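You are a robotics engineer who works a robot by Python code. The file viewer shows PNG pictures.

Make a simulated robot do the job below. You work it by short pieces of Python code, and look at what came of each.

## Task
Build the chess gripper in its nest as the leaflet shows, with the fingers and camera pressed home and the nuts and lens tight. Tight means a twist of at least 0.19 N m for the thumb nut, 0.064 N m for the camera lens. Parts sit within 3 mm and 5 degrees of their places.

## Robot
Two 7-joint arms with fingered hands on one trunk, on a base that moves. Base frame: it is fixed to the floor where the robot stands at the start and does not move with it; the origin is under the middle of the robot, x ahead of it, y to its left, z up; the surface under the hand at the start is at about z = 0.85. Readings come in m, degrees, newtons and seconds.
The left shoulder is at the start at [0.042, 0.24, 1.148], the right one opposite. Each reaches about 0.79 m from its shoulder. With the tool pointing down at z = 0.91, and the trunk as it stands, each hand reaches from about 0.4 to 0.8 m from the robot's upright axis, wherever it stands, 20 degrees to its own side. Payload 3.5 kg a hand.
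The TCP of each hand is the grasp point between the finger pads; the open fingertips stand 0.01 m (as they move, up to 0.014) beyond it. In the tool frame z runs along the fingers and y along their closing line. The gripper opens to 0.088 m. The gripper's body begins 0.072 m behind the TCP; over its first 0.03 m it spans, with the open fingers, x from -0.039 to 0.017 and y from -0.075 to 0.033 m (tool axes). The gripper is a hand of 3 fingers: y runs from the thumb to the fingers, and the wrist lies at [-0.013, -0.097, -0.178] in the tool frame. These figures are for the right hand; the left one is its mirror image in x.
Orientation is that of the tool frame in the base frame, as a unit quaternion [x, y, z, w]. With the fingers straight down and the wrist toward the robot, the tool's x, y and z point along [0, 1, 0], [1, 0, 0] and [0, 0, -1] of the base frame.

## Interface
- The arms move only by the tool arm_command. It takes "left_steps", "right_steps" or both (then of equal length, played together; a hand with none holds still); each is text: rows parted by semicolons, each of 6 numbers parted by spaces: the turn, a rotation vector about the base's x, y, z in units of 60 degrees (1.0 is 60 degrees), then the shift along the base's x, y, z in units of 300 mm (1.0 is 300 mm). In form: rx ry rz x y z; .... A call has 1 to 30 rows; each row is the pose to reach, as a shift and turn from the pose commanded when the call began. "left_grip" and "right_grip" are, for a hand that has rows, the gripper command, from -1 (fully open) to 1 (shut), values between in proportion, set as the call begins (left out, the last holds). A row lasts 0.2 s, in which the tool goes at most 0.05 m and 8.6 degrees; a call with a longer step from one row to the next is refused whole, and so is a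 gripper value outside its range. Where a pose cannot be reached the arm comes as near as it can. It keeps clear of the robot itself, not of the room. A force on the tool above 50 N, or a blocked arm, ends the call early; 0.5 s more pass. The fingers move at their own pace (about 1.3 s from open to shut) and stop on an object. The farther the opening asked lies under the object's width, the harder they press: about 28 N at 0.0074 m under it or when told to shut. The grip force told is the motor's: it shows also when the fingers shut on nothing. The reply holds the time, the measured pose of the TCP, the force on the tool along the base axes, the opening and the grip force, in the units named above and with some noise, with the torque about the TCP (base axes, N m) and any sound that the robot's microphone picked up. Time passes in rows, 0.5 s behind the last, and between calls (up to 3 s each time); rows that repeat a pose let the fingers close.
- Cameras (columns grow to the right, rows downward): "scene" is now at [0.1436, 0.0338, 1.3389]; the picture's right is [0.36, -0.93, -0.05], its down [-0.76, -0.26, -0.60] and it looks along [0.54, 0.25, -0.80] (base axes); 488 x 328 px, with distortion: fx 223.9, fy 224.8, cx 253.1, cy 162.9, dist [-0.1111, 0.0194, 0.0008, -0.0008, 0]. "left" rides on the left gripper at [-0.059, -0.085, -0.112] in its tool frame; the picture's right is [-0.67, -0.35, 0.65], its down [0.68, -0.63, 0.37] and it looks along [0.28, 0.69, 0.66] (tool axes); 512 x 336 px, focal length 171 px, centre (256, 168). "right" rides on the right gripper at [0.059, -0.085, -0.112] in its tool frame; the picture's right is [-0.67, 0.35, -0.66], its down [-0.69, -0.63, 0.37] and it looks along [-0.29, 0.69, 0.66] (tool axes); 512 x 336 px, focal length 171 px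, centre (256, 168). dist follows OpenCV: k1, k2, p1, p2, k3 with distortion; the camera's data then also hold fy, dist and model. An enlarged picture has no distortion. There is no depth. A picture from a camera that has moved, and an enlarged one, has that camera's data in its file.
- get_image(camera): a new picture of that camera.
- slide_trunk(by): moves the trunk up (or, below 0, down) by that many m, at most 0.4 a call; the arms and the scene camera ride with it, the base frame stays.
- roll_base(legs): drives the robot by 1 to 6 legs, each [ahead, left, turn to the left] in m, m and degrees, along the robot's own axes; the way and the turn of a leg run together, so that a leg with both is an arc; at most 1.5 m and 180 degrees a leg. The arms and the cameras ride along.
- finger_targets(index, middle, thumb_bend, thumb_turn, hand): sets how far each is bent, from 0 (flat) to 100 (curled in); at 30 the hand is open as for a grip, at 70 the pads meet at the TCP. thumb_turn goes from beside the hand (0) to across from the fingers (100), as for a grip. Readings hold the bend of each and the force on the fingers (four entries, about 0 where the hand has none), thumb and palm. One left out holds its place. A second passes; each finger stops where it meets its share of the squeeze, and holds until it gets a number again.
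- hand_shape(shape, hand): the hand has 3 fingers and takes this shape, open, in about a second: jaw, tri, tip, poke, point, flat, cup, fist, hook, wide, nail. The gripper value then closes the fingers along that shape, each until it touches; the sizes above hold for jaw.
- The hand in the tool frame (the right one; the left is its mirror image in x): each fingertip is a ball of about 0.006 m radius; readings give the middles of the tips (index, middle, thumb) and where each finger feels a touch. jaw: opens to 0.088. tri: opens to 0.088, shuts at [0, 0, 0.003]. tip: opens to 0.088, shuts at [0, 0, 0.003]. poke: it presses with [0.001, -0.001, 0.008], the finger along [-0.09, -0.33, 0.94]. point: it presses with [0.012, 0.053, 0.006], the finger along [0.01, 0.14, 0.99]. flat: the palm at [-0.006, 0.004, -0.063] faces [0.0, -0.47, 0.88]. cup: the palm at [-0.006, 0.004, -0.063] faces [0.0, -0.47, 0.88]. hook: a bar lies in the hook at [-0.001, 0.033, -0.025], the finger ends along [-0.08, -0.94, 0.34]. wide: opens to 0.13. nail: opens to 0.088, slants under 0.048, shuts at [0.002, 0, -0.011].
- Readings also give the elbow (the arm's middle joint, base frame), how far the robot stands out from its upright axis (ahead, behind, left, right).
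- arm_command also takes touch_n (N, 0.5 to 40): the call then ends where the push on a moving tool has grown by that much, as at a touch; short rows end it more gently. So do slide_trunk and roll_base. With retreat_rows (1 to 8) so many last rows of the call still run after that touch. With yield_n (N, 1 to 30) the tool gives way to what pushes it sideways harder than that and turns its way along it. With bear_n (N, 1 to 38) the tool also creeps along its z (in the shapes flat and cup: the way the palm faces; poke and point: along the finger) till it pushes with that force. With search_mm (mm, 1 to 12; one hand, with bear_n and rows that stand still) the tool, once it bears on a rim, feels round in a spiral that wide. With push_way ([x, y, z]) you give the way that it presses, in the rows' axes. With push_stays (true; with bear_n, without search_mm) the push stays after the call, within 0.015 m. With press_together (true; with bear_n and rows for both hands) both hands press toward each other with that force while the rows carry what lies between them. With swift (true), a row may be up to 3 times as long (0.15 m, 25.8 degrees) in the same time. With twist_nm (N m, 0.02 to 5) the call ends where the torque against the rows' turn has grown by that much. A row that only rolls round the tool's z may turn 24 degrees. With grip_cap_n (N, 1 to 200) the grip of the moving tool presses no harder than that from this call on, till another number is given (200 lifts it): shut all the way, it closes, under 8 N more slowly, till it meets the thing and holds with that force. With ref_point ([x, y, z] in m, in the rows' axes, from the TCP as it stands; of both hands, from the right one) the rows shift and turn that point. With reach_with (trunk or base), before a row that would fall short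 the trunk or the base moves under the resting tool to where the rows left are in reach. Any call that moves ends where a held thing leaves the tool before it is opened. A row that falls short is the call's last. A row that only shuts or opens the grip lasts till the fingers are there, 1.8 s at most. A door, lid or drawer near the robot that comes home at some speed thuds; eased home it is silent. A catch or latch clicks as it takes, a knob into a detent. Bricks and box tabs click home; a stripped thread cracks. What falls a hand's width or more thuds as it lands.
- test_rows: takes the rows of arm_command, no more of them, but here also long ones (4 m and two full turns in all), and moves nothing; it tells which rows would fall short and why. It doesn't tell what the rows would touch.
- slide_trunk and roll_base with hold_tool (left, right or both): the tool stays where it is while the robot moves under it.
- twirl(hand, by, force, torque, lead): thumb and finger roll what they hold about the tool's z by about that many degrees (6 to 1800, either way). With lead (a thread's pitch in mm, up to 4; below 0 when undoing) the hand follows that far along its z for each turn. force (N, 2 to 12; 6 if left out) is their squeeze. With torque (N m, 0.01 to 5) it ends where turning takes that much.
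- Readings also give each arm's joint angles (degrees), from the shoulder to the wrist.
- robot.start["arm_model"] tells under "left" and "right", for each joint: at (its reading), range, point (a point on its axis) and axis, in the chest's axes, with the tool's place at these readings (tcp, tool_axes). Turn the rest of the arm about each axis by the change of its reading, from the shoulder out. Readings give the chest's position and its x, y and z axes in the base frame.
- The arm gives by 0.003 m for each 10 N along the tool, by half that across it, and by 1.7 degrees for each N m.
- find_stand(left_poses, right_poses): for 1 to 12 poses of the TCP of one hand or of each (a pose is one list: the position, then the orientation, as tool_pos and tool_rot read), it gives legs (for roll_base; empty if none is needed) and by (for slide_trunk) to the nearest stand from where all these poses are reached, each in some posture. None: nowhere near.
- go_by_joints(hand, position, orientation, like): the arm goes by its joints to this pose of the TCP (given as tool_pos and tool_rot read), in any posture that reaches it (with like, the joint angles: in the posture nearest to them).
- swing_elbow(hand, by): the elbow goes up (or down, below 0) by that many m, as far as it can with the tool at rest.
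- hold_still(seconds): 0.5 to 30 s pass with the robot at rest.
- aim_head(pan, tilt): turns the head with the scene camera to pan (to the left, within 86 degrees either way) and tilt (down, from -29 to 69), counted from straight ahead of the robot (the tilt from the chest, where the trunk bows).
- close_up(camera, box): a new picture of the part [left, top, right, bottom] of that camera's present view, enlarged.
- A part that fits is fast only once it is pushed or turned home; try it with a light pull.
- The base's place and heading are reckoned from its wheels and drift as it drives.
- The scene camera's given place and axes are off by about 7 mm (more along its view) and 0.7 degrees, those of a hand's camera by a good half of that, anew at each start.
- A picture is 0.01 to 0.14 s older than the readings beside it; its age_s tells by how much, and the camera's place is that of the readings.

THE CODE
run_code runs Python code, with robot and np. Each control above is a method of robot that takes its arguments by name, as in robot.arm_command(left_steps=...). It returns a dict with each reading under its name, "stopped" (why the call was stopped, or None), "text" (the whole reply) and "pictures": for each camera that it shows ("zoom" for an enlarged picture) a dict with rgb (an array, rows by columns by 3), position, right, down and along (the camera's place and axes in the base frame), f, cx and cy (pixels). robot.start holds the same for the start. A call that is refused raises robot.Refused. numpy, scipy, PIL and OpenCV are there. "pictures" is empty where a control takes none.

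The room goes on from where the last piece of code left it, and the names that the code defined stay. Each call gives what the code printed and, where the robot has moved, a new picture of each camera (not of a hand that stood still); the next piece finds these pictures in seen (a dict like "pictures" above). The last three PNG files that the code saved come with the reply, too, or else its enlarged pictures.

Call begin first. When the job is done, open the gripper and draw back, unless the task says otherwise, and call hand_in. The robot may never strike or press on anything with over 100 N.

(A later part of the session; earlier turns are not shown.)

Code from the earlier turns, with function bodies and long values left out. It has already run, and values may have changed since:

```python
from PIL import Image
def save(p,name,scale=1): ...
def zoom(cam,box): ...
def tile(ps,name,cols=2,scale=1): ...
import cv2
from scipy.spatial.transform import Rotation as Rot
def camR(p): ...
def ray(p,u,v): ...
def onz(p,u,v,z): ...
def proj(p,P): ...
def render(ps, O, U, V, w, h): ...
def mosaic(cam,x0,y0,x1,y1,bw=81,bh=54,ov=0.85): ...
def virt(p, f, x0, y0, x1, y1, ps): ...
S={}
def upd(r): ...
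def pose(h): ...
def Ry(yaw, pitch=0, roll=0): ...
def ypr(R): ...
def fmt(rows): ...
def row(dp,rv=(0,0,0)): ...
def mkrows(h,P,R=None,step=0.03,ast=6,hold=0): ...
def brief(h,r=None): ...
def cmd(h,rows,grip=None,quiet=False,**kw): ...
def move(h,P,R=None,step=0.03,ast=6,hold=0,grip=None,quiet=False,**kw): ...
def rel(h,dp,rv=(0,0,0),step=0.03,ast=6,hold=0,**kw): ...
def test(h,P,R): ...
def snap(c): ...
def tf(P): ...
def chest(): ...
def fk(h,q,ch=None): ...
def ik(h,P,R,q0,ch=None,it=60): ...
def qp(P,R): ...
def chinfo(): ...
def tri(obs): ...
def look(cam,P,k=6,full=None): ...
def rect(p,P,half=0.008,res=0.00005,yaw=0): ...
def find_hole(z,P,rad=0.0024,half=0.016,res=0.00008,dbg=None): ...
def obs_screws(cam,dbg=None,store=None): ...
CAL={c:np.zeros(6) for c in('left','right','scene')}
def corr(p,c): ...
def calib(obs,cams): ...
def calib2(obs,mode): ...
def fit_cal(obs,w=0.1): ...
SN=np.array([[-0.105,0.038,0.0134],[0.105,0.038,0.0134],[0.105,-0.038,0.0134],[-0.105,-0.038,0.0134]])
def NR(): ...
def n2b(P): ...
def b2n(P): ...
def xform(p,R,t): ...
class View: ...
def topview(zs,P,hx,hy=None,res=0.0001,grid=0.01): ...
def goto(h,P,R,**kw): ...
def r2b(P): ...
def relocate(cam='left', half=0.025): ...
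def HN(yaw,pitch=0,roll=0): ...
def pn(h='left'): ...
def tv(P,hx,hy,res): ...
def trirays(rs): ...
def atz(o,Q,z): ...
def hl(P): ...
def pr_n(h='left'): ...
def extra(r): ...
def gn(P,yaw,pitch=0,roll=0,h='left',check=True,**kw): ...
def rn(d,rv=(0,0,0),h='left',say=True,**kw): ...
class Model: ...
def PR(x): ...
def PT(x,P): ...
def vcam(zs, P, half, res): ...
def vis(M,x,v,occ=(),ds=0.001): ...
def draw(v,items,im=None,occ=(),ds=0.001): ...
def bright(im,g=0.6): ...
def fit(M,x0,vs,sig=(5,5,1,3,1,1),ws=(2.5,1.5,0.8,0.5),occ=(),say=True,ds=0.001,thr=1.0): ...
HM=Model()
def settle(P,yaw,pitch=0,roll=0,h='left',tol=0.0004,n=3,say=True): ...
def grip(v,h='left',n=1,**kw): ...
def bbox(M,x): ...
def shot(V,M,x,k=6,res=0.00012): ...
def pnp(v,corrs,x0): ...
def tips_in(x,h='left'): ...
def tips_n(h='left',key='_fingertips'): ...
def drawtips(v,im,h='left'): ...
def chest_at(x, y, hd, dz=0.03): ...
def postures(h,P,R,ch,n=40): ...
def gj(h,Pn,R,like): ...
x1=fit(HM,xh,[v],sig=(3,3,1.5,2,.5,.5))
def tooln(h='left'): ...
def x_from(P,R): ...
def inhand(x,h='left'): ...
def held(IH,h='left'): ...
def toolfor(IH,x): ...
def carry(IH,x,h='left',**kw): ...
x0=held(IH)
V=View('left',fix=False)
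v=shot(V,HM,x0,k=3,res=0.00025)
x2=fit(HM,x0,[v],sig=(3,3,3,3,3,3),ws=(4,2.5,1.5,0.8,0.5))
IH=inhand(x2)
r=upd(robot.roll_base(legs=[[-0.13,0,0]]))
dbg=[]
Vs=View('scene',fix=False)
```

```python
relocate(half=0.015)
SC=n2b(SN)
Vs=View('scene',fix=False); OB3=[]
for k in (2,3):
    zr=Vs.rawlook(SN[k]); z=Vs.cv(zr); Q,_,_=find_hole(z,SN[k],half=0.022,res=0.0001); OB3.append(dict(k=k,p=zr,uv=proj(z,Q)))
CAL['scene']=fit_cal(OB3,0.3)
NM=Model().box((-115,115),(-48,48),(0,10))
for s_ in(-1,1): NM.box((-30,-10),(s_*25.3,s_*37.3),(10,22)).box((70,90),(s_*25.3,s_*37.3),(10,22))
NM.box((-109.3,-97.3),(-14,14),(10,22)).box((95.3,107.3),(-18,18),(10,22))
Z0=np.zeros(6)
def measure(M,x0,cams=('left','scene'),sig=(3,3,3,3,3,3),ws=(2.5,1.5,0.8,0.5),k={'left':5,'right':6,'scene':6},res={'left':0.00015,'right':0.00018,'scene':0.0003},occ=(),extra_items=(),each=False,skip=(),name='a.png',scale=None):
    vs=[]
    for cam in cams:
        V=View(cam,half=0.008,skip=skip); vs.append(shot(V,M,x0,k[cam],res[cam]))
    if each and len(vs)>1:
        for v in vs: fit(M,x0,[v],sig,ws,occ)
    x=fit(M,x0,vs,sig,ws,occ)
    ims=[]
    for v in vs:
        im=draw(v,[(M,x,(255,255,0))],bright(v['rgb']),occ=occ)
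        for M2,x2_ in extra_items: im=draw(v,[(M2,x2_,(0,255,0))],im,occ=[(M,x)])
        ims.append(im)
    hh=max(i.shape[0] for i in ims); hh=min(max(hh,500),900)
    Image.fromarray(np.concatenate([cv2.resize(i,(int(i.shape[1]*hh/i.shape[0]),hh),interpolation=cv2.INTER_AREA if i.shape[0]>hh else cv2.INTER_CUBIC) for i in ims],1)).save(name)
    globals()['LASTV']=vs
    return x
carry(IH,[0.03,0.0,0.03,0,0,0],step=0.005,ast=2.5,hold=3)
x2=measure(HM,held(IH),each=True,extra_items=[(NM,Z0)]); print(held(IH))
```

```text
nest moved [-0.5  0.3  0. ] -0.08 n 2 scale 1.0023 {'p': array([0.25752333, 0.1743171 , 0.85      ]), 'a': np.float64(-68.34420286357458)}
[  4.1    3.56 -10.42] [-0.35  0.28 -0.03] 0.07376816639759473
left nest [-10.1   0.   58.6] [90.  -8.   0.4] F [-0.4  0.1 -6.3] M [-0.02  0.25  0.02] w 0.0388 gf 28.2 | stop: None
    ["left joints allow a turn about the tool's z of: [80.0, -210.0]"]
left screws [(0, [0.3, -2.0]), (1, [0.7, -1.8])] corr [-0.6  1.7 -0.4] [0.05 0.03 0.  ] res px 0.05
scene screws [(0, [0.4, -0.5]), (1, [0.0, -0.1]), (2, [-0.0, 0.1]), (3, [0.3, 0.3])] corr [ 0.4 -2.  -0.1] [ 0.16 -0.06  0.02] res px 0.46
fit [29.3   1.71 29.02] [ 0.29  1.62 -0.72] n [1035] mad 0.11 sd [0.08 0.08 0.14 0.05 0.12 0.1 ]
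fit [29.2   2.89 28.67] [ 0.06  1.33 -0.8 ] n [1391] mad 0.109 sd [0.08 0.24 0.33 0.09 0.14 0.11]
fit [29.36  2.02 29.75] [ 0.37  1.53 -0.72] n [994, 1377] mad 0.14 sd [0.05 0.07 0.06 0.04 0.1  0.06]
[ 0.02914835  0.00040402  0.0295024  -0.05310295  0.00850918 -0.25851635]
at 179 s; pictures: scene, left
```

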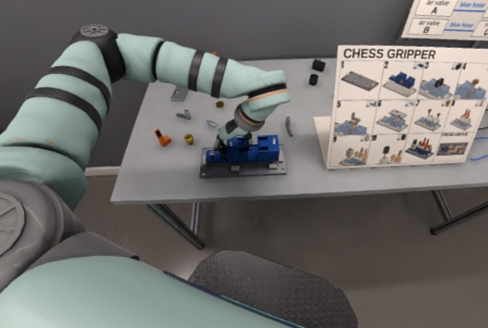

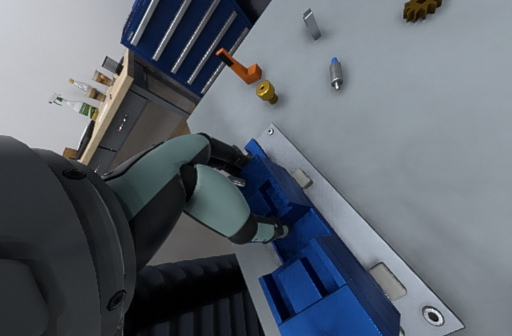

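View /workdir/runs/start0/a.png

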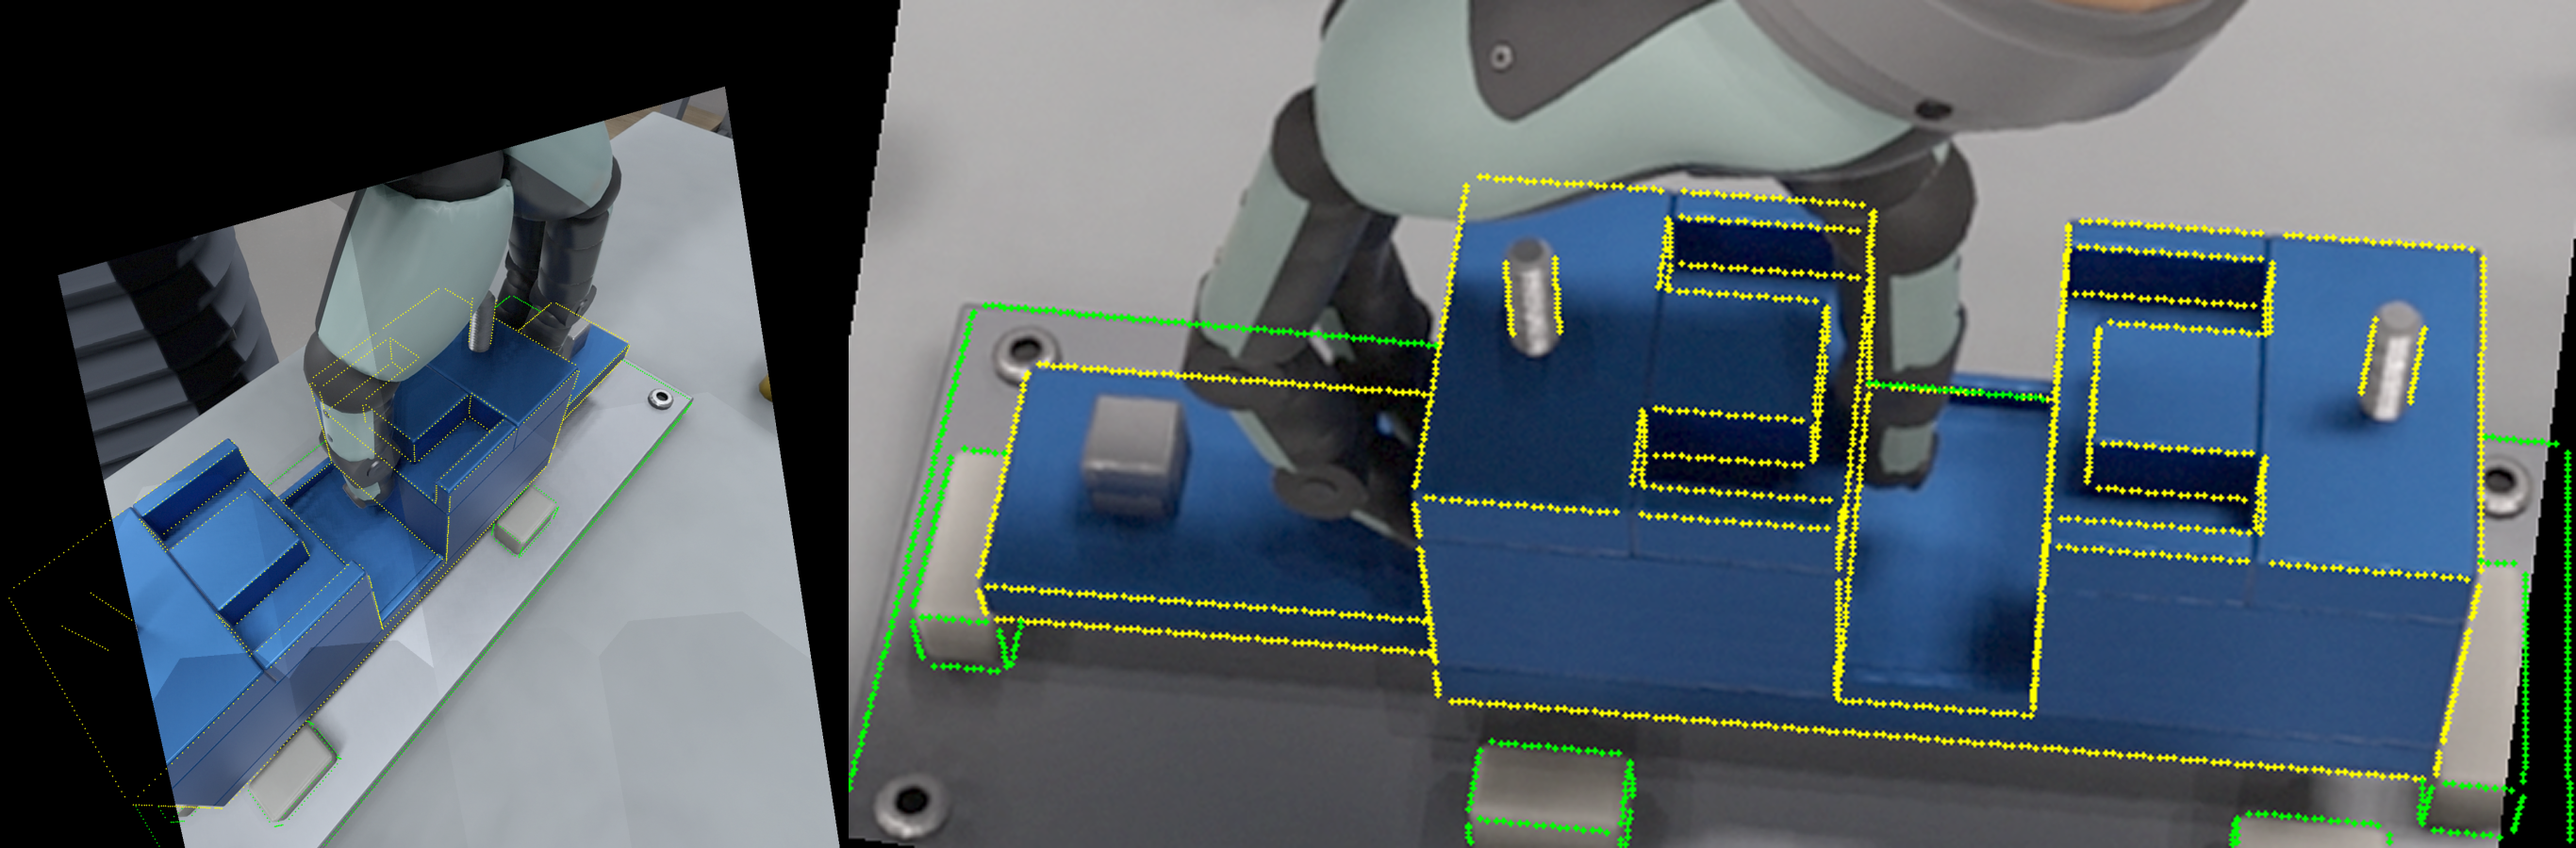

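```python
def saveims(ims,name='a.png',W=1800,H=900):
    hh=min(H,max(max(i.shape[0] for i in ims),600)); tot=sum(i.shape[1]*hh/i.shape[0] for i in ims)
    if tot>W: hh=int(hh*W/tot)
    Image.fromarray(np.concatenate([cv2.resize(i,(int(i.shape[1]*hh/i.shape[0]),hh),interpolation=cv2.INTER_AREA if i.shape[0]>hh else cv2.INTER_CUBIC) for i in ims],1)).save(name)
def measure(M,x0,cams=('left','scene'),sig=(3,3,3,3,3,3),ws=(2.5,1.5,0.8,0.5),k={'left':5,'right':6,'scene':6},res={'left':0.00015,'right':0.00018,'scene':0.0003},occ=(),extra_items=(),each=False,skip=(),name='a.png',quiet=False):
    vs=[]
    for cam in cams:
        V=View(cam,half=0.008,skip=skip,quiet=quiet); vs.append(shot(V,M,x0,k[cam],res[cam])); vs[-1]['V']=V
    if each and len(vs)>1:
        for v in vs: fit(M,x0,[v],sig,ws,occ)
    x=fit(M,x0,vs,sig,ws,occ)
    ims=[]
    for v in vs:
        im=draw(v,[(M,x,(255,255,0))],bright(v['rgb']),occ=occ)
        for M2,x2_ in extra_items: im=draw(v,[(M2,x2_,(0,255,0))],im,occ=[(M,x)])
        ims.append(im)
    saveims(ims,name); globals()['LASTV']=vs
    return x
def nudge(x,xt,h='left',step=0.003,ast=1.5,hold=2,gain=1.0,**kw):
    # move the held part from measured pose x to xt by a relative move
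    x=np.asarray(x,float); xt=np.asarray(xt,float); p,R=tooln(h)
    dR=PR(xt)*PR(x).inv(); dp=xt[:3]+dR.apply(p-x[:3])-p
    return rn(dp*gain,np.degrees(dR.as_rotvec())*gain,h=h,step=step,ast=ast,hold=hold,**kw)
xt=np.array([0.03,0,0.025,0,0,0])
for i in range(3):
    nudge(x2,xt,say=False); pr_n(); x2=measure(HM,xt,extra_items=[(NM,Z0)])
    if np.abs(x2[:2]-xt[:2]).max()<0.00025 and np.abs(x2[3:]).max()<0.25: break
```

```text
left nest [-10.6  -0.4  54. ] [89.7 -7.4  1.6] F [-0.3  0.2 -6.1] M [0.01 0.24 0.  ] w 0.0388 gf 27.8 | stop: None
left screws [(0, [0.1, -0.4]), (1, [-0.5, -0.5])] corr [0.4 0.5 0.5] [-0.01 -0.   -0.03] res px 0.04
scene screws [(0, [0.4, -0.6]), (1, [-0.0, -0.1]), (2, [-0.2, 0.3]), (3, [0.2, 0.3])] corr [ 1.1 -2.3 -0.1] [ 0.18 -0.11  0.04] res px 0.51
fit [29.4  -0.15 25.25] [-0.12  0.39 -0.04] n [1009, 1395] mad 0.129 sd [0.05 0.07 0.06 0.04 0.1  0.06]
left nest [-8.9  0.3 52.4] [89.7 -6.8  2.1] F [-0.1  0.3 -7.3] M [-0.04  0.22  0.06] w 0.0391 gf 28.0 | stop: None
left screws [(0, [0.3, -0.4]), (1, [0.5, -0.4])] corr [-0.4  0.3 -0.1] [0.02 0.   0.  ] res px 0.01
scene screws [(0, [0.4, -0.6]), (1, [-0.0, -0.1]), (2, [-0.0, 0.1]), (3, [0.2, 0.3])] corr [ 0.7 -2.2 -0.3] [ 0.19 -0.08  0.02] res px 0.55
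fit [29.86 -0.76 24.61] [-0.16 -0.16  0.4 ] n [1031, 1390] mad 0.123 sd [0.05 0.06 0.06 0.04 0.09 0.06]
left nest [-8.9  0.3 52.9] [90.2 -7.5  2.3] F [-0.3 -0.2 -7.3] M [0.03 0.19 0.02] w 0.0388 gf 28.3 | stop: None
left screws [(0, [1.3, -1.2]), (1, [1.2, -1.3])] corr [-1.1  1.2  0. ] [ 0.02 -0.01 -0.05] res px 0.04
scene screws [(0, [0.5, -0.6]), (1, [0.0, -0.1]), (2, [0.0, 0.1]), (3, [0.3, 0.3])] corr [ 0.6 -2.2 -0.2] [ 0.18 -0.08  0.02] res px 0.51
fit [29.99 -1.7  25.58] [-0.9   0.14 -0.3 ] n [910, 1398] mad 0.115 sd [0.05 0.08 0.06 0.04 0.11 0.06]
at 182 s; pictures: scene, left, a.png
```

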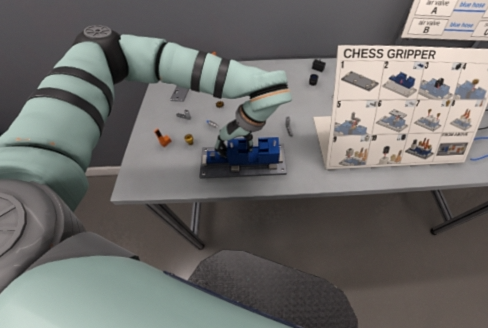

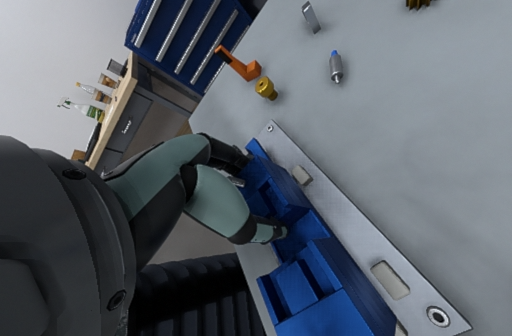

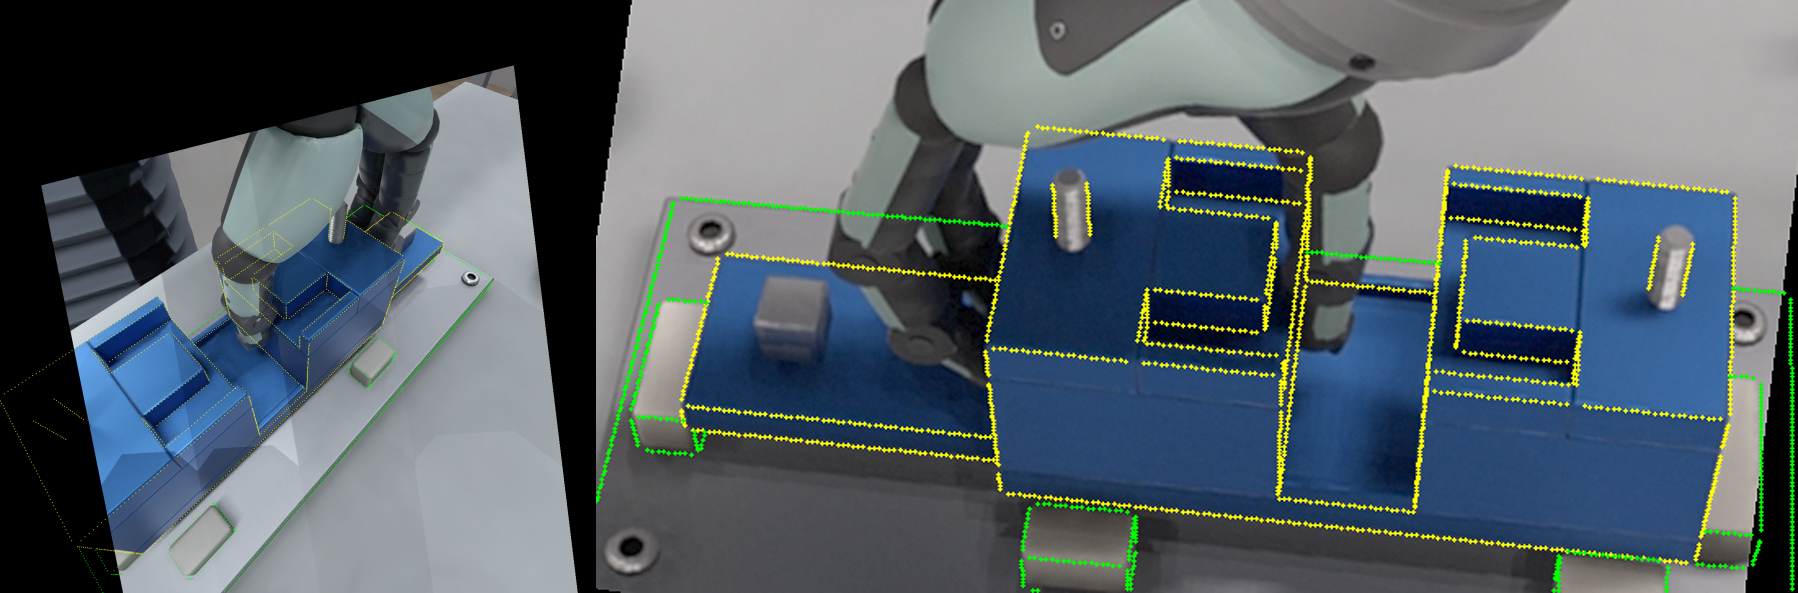

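```python
def corners(x):
    P=PT(x,np.array([[-50,-25,0],[50,-25,0],[-50,25,0],[50,25,0],[65,-18,0],[-127,-18,0]])*1e-3)*1e3
    print(' nearL',P[0,1:].round(1),'nearR',P[1,1:].round(1),'farL',P[2,1:].round(1),'farR',P[3,1:].round(1),'right',P[4,[0,2]].round(1),'tongue',P[5,[0,2]].round(1))
upd(robot.hold_still(seconds=1)); x2=measure(HM,x2,each=True); corners(x2)
xt=np.array([0.0285,0.0018,0.027,0,5,1.0])
nudge(x2,xt,hold=4); x2=measure(HM,xt,quiet=True); corners(x2)
xt[2]=0.0222
nudge(x2,xt,step=0.0015,hold=4); x2=measure(HM,xt,quiet=True,extra_items=[(NM,Z0)]); corners(x2)
```

```text
left screws [(0, [1.2, -1.2]), (1, [1.2, -1.4])] corr [-1.1  1.3 -0. ] [ 0.02 -0.01 -0.04] res px 0.03
scene screws [(0, [0.4, -0.5]), (1, [-0.1, -0.1]), (2, [-0.2, 0.3]), (3, [0.2, 0.3])] corr [ 1.  -2.4 -0.1] [ 0.18 -0.1   0.03] res px 0.49
fit [29.89 -1.08 25.01] [-0.21  0.34 -0.34] n [1035] mad 0.1 sd [0.08 0.07 0.14 0.06 0.11 0.11]
fit [3.000e+01 1.000e-02 2.452e+01] [-0.48  0.12 -0.23] n [1431] mad 0.114 sd [0.08 0.25 0.34 0.09 0.15 0.11]
fit [29.96 -0.98 25.56] [-0.3  -0.06 -0.12] n [1024, 1430] mad 0.122 sd [0.05 0.06 0.06 0.04 0.08 0.06]
 nearL [-25.7  25.5] nearR [-26.2  25.7] farL [24.3 25.4] farR [23.8 25.6] right [94.9 25.7] tongue [-97.1  25.3]
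left nest [-8.7 -0.6 56.2] [89.7 -6.6 -2.7] F [ 0.4 -0.4 -7.2] M [-0.01  0.25 -0.01] w 0.039 gf 28.4 | stop: None
    ["left joints allow a turn about the tool's z of: [80.0, -210.0]"]
fit [29.57  1.02 26.96] [-0.46  4.36  0.68] n [1041, 1388] mad 0.125 sd [0.05 0.05 0.06 0.04 0.08 0.06]
 nearL [-23.5  25.7] nearR [-24.3  24.4] farL [26.3 29.5] farR [25.6 28.2] right [94.4 24.8] tongue [-97.6  27.2]
left nest [-9.7 -0.3 52.1] [90.1 -6.4 -3.6] F [ 0.1 -0.3 -6.1] M [0.02 0.21 0.02] w 0.039 gf 28.1 | stop: None
    ["left joints allow a turn about the tool's z of: [80.0, -210.0]"]
fit [28.48  2.92 21.73] [0.44 5.28 1.02] n [1011, 1375] mad 0.103 sd [0.05 0.05 0.06 0.04 0.08 0.06]
 nearL [-22.4  20.3] nearR [-21.6  18.6] farL [27.4 24.9] farR [28.2 23.2] right [93.6 19. ] tongue [-98.4  22.2]
at 186 s; pictures: scene, left, a.png
```

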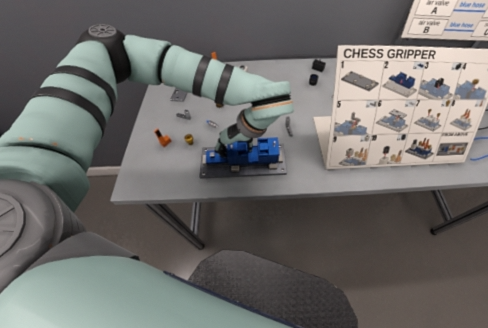

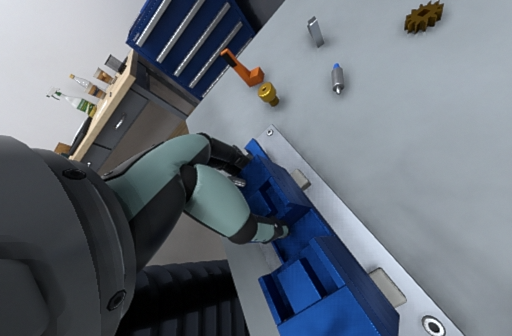

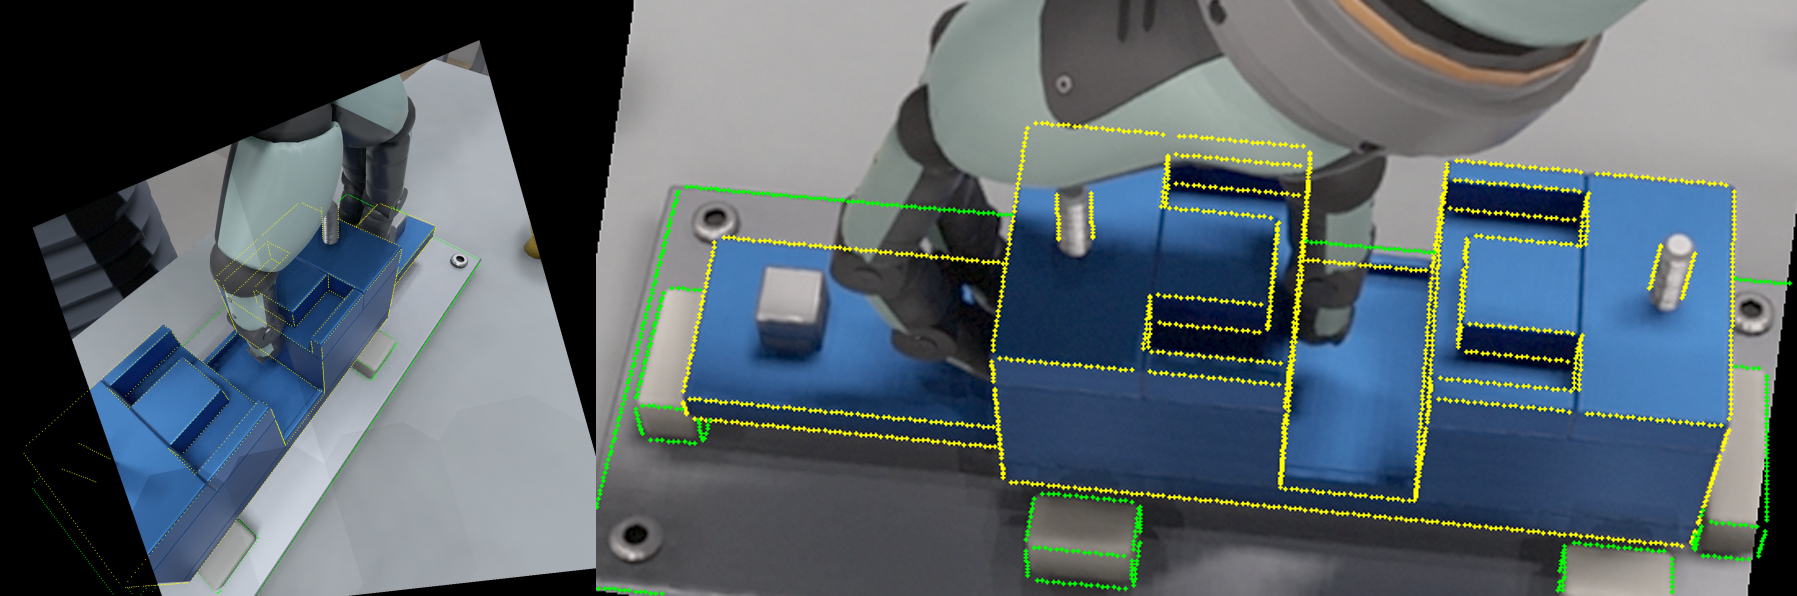

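```python
def MF(h='left'):
    f=S.get(h+'_mean force'); return NR().inv().apply(f).round(1)
rn([0.0022,-0.004,0.0003],step=0.001,hold=4); print(MF())
xt=x2+[0.0015,-0.003,0,0,0,0]; x2=measure(HM,xt,quiet=True,extra_items=[(NM,Z0)]); corners(x2)
```

```text
left nest [-8.  -3.2 51.8] [90.  -6.2 -3.7] F [-0.9  1.2 -6.8] M [-0.01  0.19 -0.01] w 0.039 gf 27.7 | stop: None
    ["left joints allow a turn about the tool's z of: [80.0, -210.0]"]
[-0.9  0.6 -7. ]
fit [30.45 -0.17 22.43] [0.49 6.72 1.18] n [1029, 1363] mad 0.114 sd [0.05 0.05 0.07 0.04 0.08 0.06]
 nearL [-25.5  20.5] nearR [-24.5  18.5] farL [24.2 26.3] farR [25.1 24.4] right [95.6 19. ] tongue [-96.4  22.8]
at 188 s; pictures: scene, left, a.png
```

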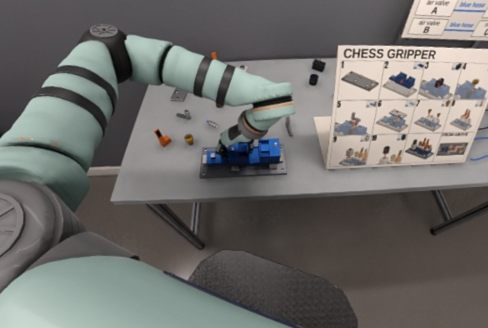

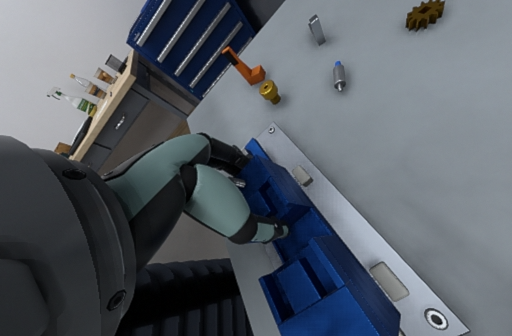

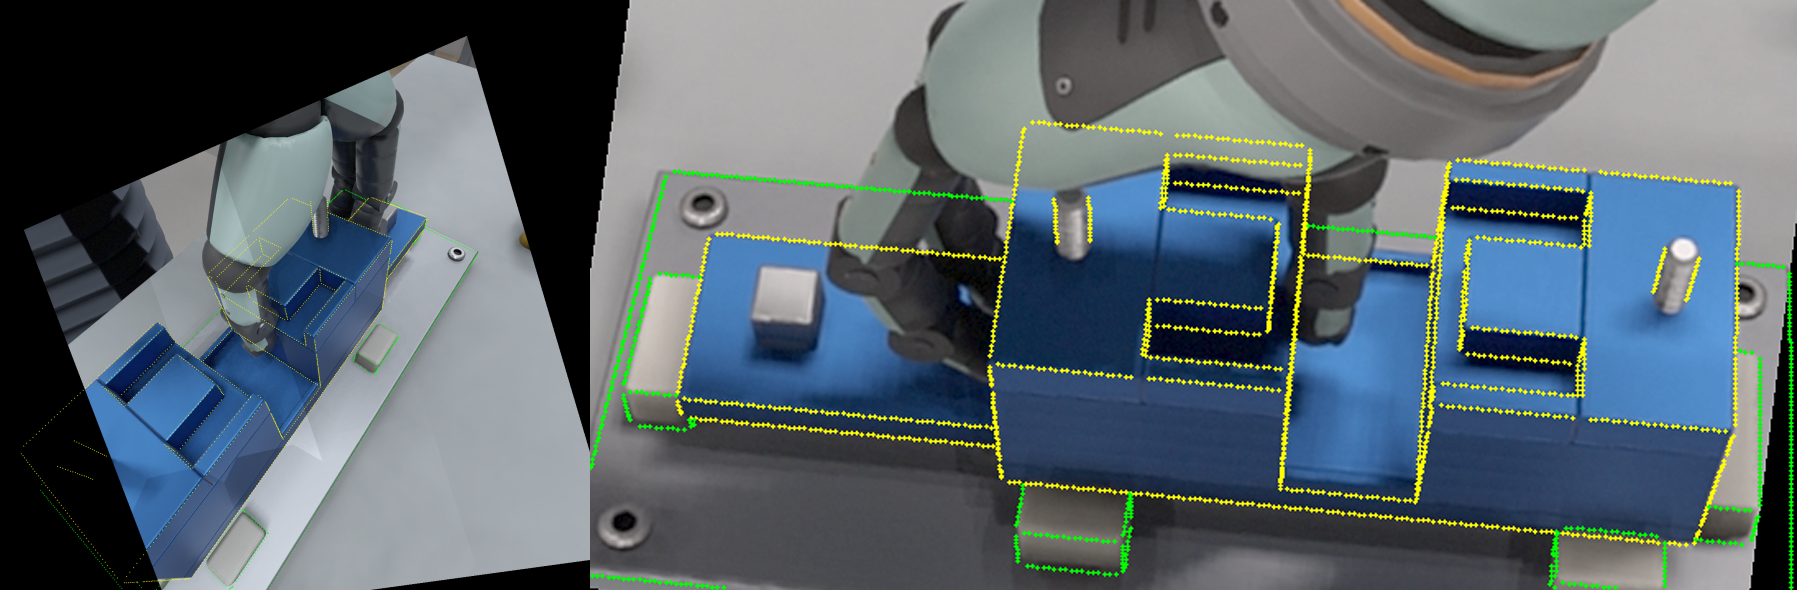

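```python
xt=np.array([0.0304,-0.0005,0.0208,-0.1,3.0,0.6]); nudge(x2,xt,step=0.001,ast=0.8,hold=4); print(MF())
x2=measure(HM,xt,quiet=True); corners(x2)
xt=np.array([0.0303,-0.0003,0.018,0,0.8,0.2]); nudge(x2,xt,step=0.001,ast=0.8,hold=4); print(MF())
x2=measure(HM,xt,quiet=True,ws=(4,2.5,1.5,0.8,0.5),extra_items=[(NM,Z0)]); corners(x2)
```

```text
left nest [-8.3 -0.8 49.5] [90.3 -6.8  0. ] F [-2.4  0.7 -7.5] M [-0.01  0.25 -0.02] w 0.039 gf 28.0 | stop: None
    ["left joints allow a turn about the tool's z of: [80.0, -210.0]"]
[-1.4  0.2 -6.9]
fit [30.37  0.08 20.09] [0.55 2.5  0.7 ] n [1007, 1391] mad 0.129 sd [0.05 0.06 0.06 0.04 0.09 0.06]
 nearL [-25.4  19.6] nearR [-24.4  18.4] farL [24.6 21.8] farR [25.5 20.6] right [95.5 18.5] tongue [-96.4  20.8]
left nest [-9.2 -0.6 46.7] [89.9 -7.   1.7] F [ 0.1  1.5 -7.2] M [-0.    0.22  0.01] w 0.039 gf 28.3 | stop: None
    ["left joints allow a turn about the tool's z of: [80.0, -220.0]"]
[ 0.1  0.2 -6.8]
fit [3.010e+01 2.000e-02 1.788e+01] [0.52 1.34 0.36] n [1026, 1407] mad 0.111 sd [0.05 0.07 0.06 0.04 0.1  0.06]
 nearL [-25.4  17.6] nearR [-24.5  17. ] farL [24.6 18.8] farR [25.5 18.2] right [95.3 17.1] tongue [-96.7  18.2]
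at 191 s; pictures: scene, left, a.png
```

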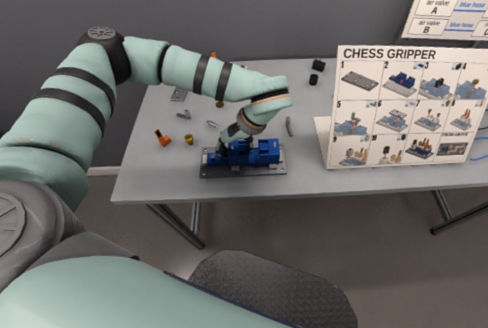

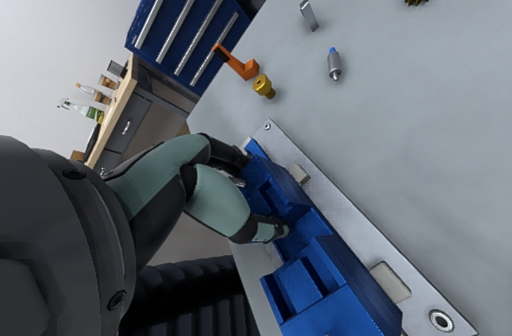

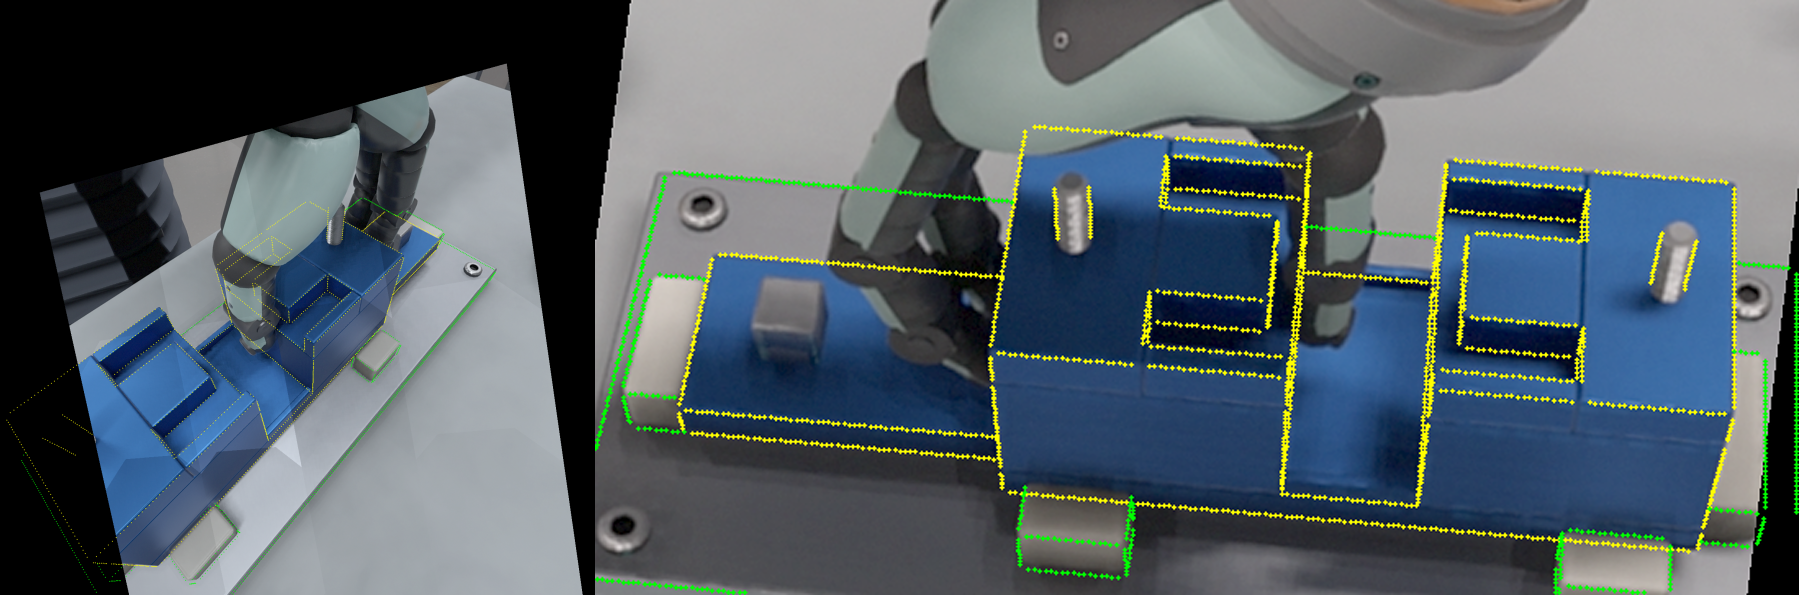

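```python
rn([0,0,-0.007],[-1.0,-0.3,-0.3],step=0.001,hold=3); print(MF())
for i in range(4):
    if MF()[2]>0: break
    rn([0,0,-0.0015],step=0.001,hold=3); print(MF())
x2=measure(HM,[0.03,0,0.01,0,0,0],quiet=True); corners(x2)
if abs(x2[2]-0.01)<0.001:
    grip(-0.42,n=3); print(tips_in(x2))
    rn([0,0,0.07],step=0.006,touch_n=5)
    XH=measure(HM,[0.03,0,0.01,0,0,0],k={'left':4,'scene':6},each=True)
```

```text
left nest [-8.8 -1.  41. ] [89.7 -7.7  3. ] F [-1.7  0.1 -5.5] M [0.02 0.23 0.05] w 0.039 gf 27.9 | stop: None
    ["left joints allow a turn about the tool's z of: [80.0, -220.0]"]
[-1.1  0.  -6.4]
left nest [-8.4 -0.3 40.9] [89.6 -7.6  3.1] F [ 1.2  0.4 -3.4] M [0.02 0.33 0.07] w 0.039 gf 27.7 | stop: None
    ["left joints allow a turn about the tool's z of: [80.0, -220.0]"]
[ 0.   0.8 -3.6]
left nest [-8.4 -0.4 40.6] [89.7 -7.6  3. ] F [0.6 1.6 0.9] M [0.01 0.24 0.04] w 0.039 gf 27.9 | stop: None
    ["left joints allow a turn about the tool's z of: [80.0, -220.0]"]
[0.7 0.8 0.3]
fit [30.45 -0.67 10.66] [-0.02 -0.41 -0.03] n [1035, 1369] mad 0.113 sd [0.05 0.06 0.06 0.04 0.09 0.06]
 nearL [-25.6  10.8] nearR [-25.7  10.9] farL [24.4 10.5] farR [24.3 10.5] right [95.4 10.8] tongue [-96.6  10.7]
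left nest [-8.7  0.3 40.9] [89.4 -7.6  2.9] F [-0.9 -0.3  0. ] M [-0.03  0.01  0.02] w 0.0628 gf 0.0 | stop: None
    ["left joints allow a turn about the tool's z of: [80.0, -220.0]"]
   bend [42.0, 41.0, 42.0, 99.0] ff [0.1, 0.0, 0.1, 0.0, 0.1, 0.0] tips [[-4.4, 37.2, 3.7], [9.0, 36.9, 4.2], [-0.9, -38.0, 2.5]]
[[-75.4, 5.3, 21.5], [-75.3, -8.1, 21.6], [-1.1, 1.1, 32.8]]
left nest [ -8.2   0.5 107.6] [89.4 -7.6  2.9] F [-0.5  0.3  0.2] M [ 0.03  0.01 -0.02] w 0.0628 gf 0.1 | stop: None
    ["left joints allow a turn about the tool's z of: [160.0, -220.0]"]
left screws [(0, [1.4, -0.7]), (1, [1.4, -0.4]), (3, [1.6, -0.9])] corr [-1.3  0.4  0. ] [0.08 0.02 0.05] res px 0.32
scene screws [(0, [0.4, -0.5]), (1, [0.0, -0.0]), (2, [-0.0, 0.2]), (3, [0.2, 0.3])] corr [ 0.6 -2.  -0.3] [ 0.17 -0.07  0.03] res px 0.53
fit [30.31 -0.79 10.11] [ 0.01 -0.23  0.02] n [1393] mad 0.091 sd [0.07 0.08 0.16 0.05 0.11 0.09]
fit [30.31 -0.09  9.91] [-0.   -0.33 -0.1 ] n [1511] mad 0.106 sd [0.07 0.26 0.35 0.09 0.15 0.11]
fit [30.37 -0.65 10.59] [ 0.05 -0.28 -0.06] n [1358, 1505] mad 0.104 sd [0.04 0.06 0.06 0.04 0.09 0.05]
at 202 s; pictures: scene, left, a.png
```

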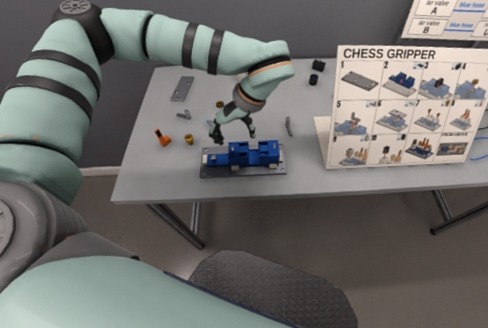

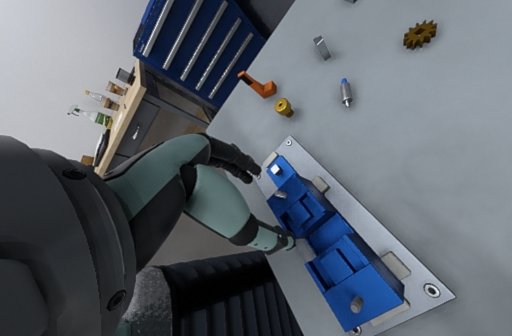

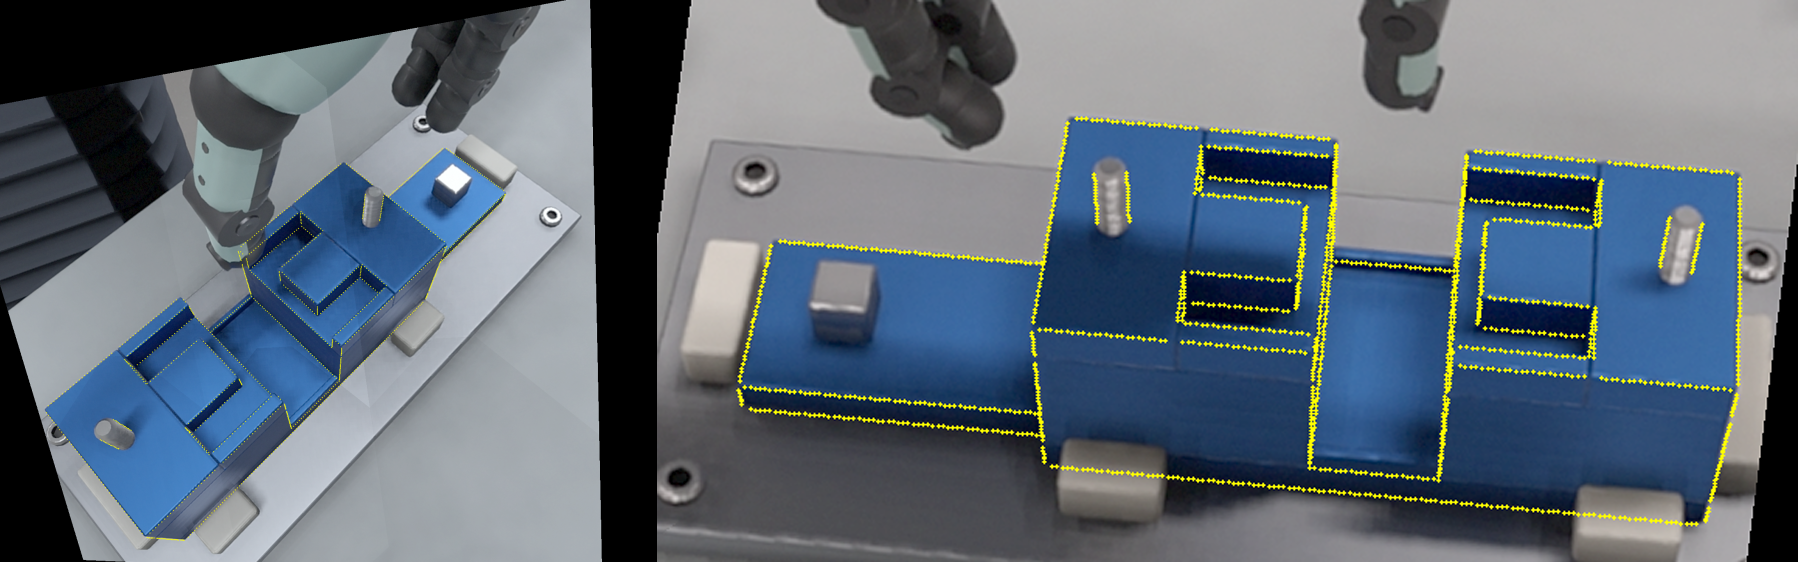

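```python
HV=[LASTV[0]]
for P,yaw in [([0.0,0.0,0.13],50),([0.02,0.02,0.11],0),([0.0,0.05,0.14],-30)]:
    try: gn(P,yaw,hold=3)
    except RuntimeError as e: print(e); continue
    print(S['left_joint angles']); V=View('left'); HV.append(shot(V,HM,XH,5,0.00013)); HV[-1]['V']=V
gn([0.02,0.0,0.11],0,hold=3)
def truetool(h='left'):
    V=View(h,quiet=True,half=0.008); f=V.full; f0=xform(corr(V.raw,CAL[h]),V.Ri,V.t)
    dR=camR(f)@camR(f0).T; p,_=pn(h); return f['position']+dR@(p-f0['position']),V.n
def trial(d,**kw):
    a,_=truetool(); pa=pn()[0]; rn(d,say=False,**kw); b,n=truetool(); pb=pn()[0]
    upd(robot.hold_still(seconds=1)); c_,_=truetool(); pc=pn()[0]
    print('cmd',np.array(d)*1e3,'true',((b-a)*1e3).round(2),'rep',((pb-pa)*1e3).round(2),'| after 1s true',((c_-a)*1e3).round(2),'rep',((pc-pa)*1e3).round(2),n,S['chest position'])
for d in [[0,0,0],[0.5,0,0],[0.5,0,0],[0.5,0,0],[-0.5,0,0],[-0.5,0,0],[0,0.5,0],[0,0.5,0],[0,-1,0],[0,0,-1],[0,0,-2],[0,0,-2]]:
    trial(np.array(d)*1e-3,hold=2)
```

```text
left nest [  0.5  -1.7 129.7] [50.2  0.  -0.1] F [ 0.4  0.7 -0.1] M [-0.02 -0.03  0.03] w 0.0628 gf 0.1 | stop: None
    ["left joints allow a turn about the tool's z of: [120.0, -250.0]"]
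[105.5, 49.7, -99.8, 121.3, -140.3, 124.7, -60.8]
left screws [(0, [0.9, 0.0]), (1, [0.8, 0.1]), (2, [0.9, 0.3])] corr [-0.9 -0.2  0.3] [0.01 0.04 0.03] res px 0.18
left nest [ 19.8  21.4 108.4] [-0.2 -0.1 -0.2] F [ 0.4 -0.6 -0.2] M [ 0.01 -0.03 -0.01] w 0.0628 gf 0.0 | stop: None
    ["left joints allow a turn about the tool's z of: [70.0, -300.0]"]
[104.2, 59.7, -105.1, 130.7, -154.7, 94.4, -85.4]
left screws [(0, [2.0, -1.9]), (1, [0.9, -2.2]), (2, [0.9, -1.7]), (3, [2.0, -1.6])] corr [-1.   1.5  1. ] [-0.02 -0.04 -0.04] res px 0.24
left nest [ -1.6  50.3 142. ] [-29.8   0.2  -0.2] F [ 1.2 -0.3  0.1] M [ 0.01 -0.    0.04] w 0.0628 gf 0.0 | stop: None
    ["left joints allow a turn about the tool's z of: [30.0, -340.0]"]
[104.3, 77.0, -104.2, 130.6, -144.2, 63.7, -113.5]
left screws [(0, [0.0, -1.7]), (2, [1.3, -1.8])] corr [-0.6  1.8 -1.3] [ 0.06 -0.02  0.09] res px 0.1
left nest [ 21.2  -0.5 109.6] [ 0.2 -0.1  0.5] F [-0.2 -0.9  0.2] M [-0.02  0.01 -0.01] w 0.0628 gf 0.0 | stop: None
    ["left joints allow a turn about the tool's z of: [80.0, -300.0]"]
cmd [0. 0. 0.] true [ 0.15  0.14 -0.04] rep [0.17 0.15 0.  ] | after 1s true [ 0.11  0.09 -0.03] rep [0.17 0.15 0.  ] 3 [-0.1482, -0.0009, 1.1795]
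cmd [0.5 0.  0. ] true [-0.31 -0.13  2.52] rep [ 0.93 -0.37  1.5 ] | after 1s true [-0.34 -0.1   2.48] rep [ 0.93 -0.37  1.5 ] 3 [-0.1486, -0.0006, 1.1788]
cmd [0.5 0.  0. ] true [ 1.32 -1.02 -2.6 ] rep [-0.18 -0.46 -1.2 ] | after 1s true [ 1.28 -0.95 -2.59] rep [-0.28 -0.43 -1.1 ] 3 [-0.1486, -0.0006, 1.1788]
cmd [0.5 0.  0. ] true [ 0.02 -0.02  0.  ] rep [0. 0. 0.] | after 1s true [ 0.04 -0.01  0.02] rep [0. 0. 0.] 3 [-0.1486, -0.0007, 1.1788]
cmd [-0.5  0.   0. ] true [-0.02  0.   -0.03] rep [0. 0. 0.] | after 1s true [-0.13  0.02 -0.02] rep [0. 0. 0.] 3 [-0.1486, -0.0007, 1.1788]
cmd [-0.5  0.   0. ] true [-0.05  0.95  1.94] rep [-0.46 -0.35  0.7 ] | after 1s true [0.07 0.99 1.94] rep [-0.37 -0.39  0.7 ] 3 [-0.1486, -0.0006, 1.1788]
cmd [0.  0.5 0. ] true [-0.02 -0.08 -0.05] rep [0. 0. 0.] | after 1s true [-0.02 -0.07 -0.1 ] rep [0. 0. 0.] 3 [-0.1486, -0.0006, 1.1788]
cmd [0.  0.5 0. ] true [-1.53  0.64 -0.92] rep [-0.77  2.13 -0.6 ] | after 1s true [-1.57  0.62 -0.8 ] rep [-0.77  2.13 -0.5 ] 3 [-0.1486, -0.0006, 1.1788]
cmd [ 0. -1.  0.] true [ 0.58 -1.31 -1.11] rep [ 1.23 -2.86 -0.8 ] | after 1s true [ 0.47 -1.2  -1.06] rep [ 1.14 -2.82 -0.8 ] 3 [-0.1486, -0.0006, 1.1788]
cmd [ 0.  0. -1.] true [-0.05  0.32 -0.51] rep [ 0.02  0.32 -0.5 ] | after 1s true [-0.01  0.29 -0.51] rep [ 0.02  0.32 -0.5 ] 3 [-0.1486, -0.0006, 1.1788]
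cmd [ 0.  0. -2.] true [ 2.76  0.92 -2.41] rep [ 0.44  0.58 -2.5 ] | after 1s true [ 2.66  0.92 -2.27] rep [ 0.35  0.61 -2.4 ] 3 [-0.1486, -0.0006, 1.1788]
cmd [ 0.  0. -2.] true [-0.02 -2.35 -2.67] rep [ 0.34 -0.78 -2.7 ] | after 1s true [ 0.15 -2.33 -2.58] rep [ 0.47 -0.72 -2.6 ] 3 [-0.1486, -0.0007, 1.1788]
at 231 s; pictures: scene, left, 1171_zoom.png, 1172_zoom.png, 1173_zoom.png
```

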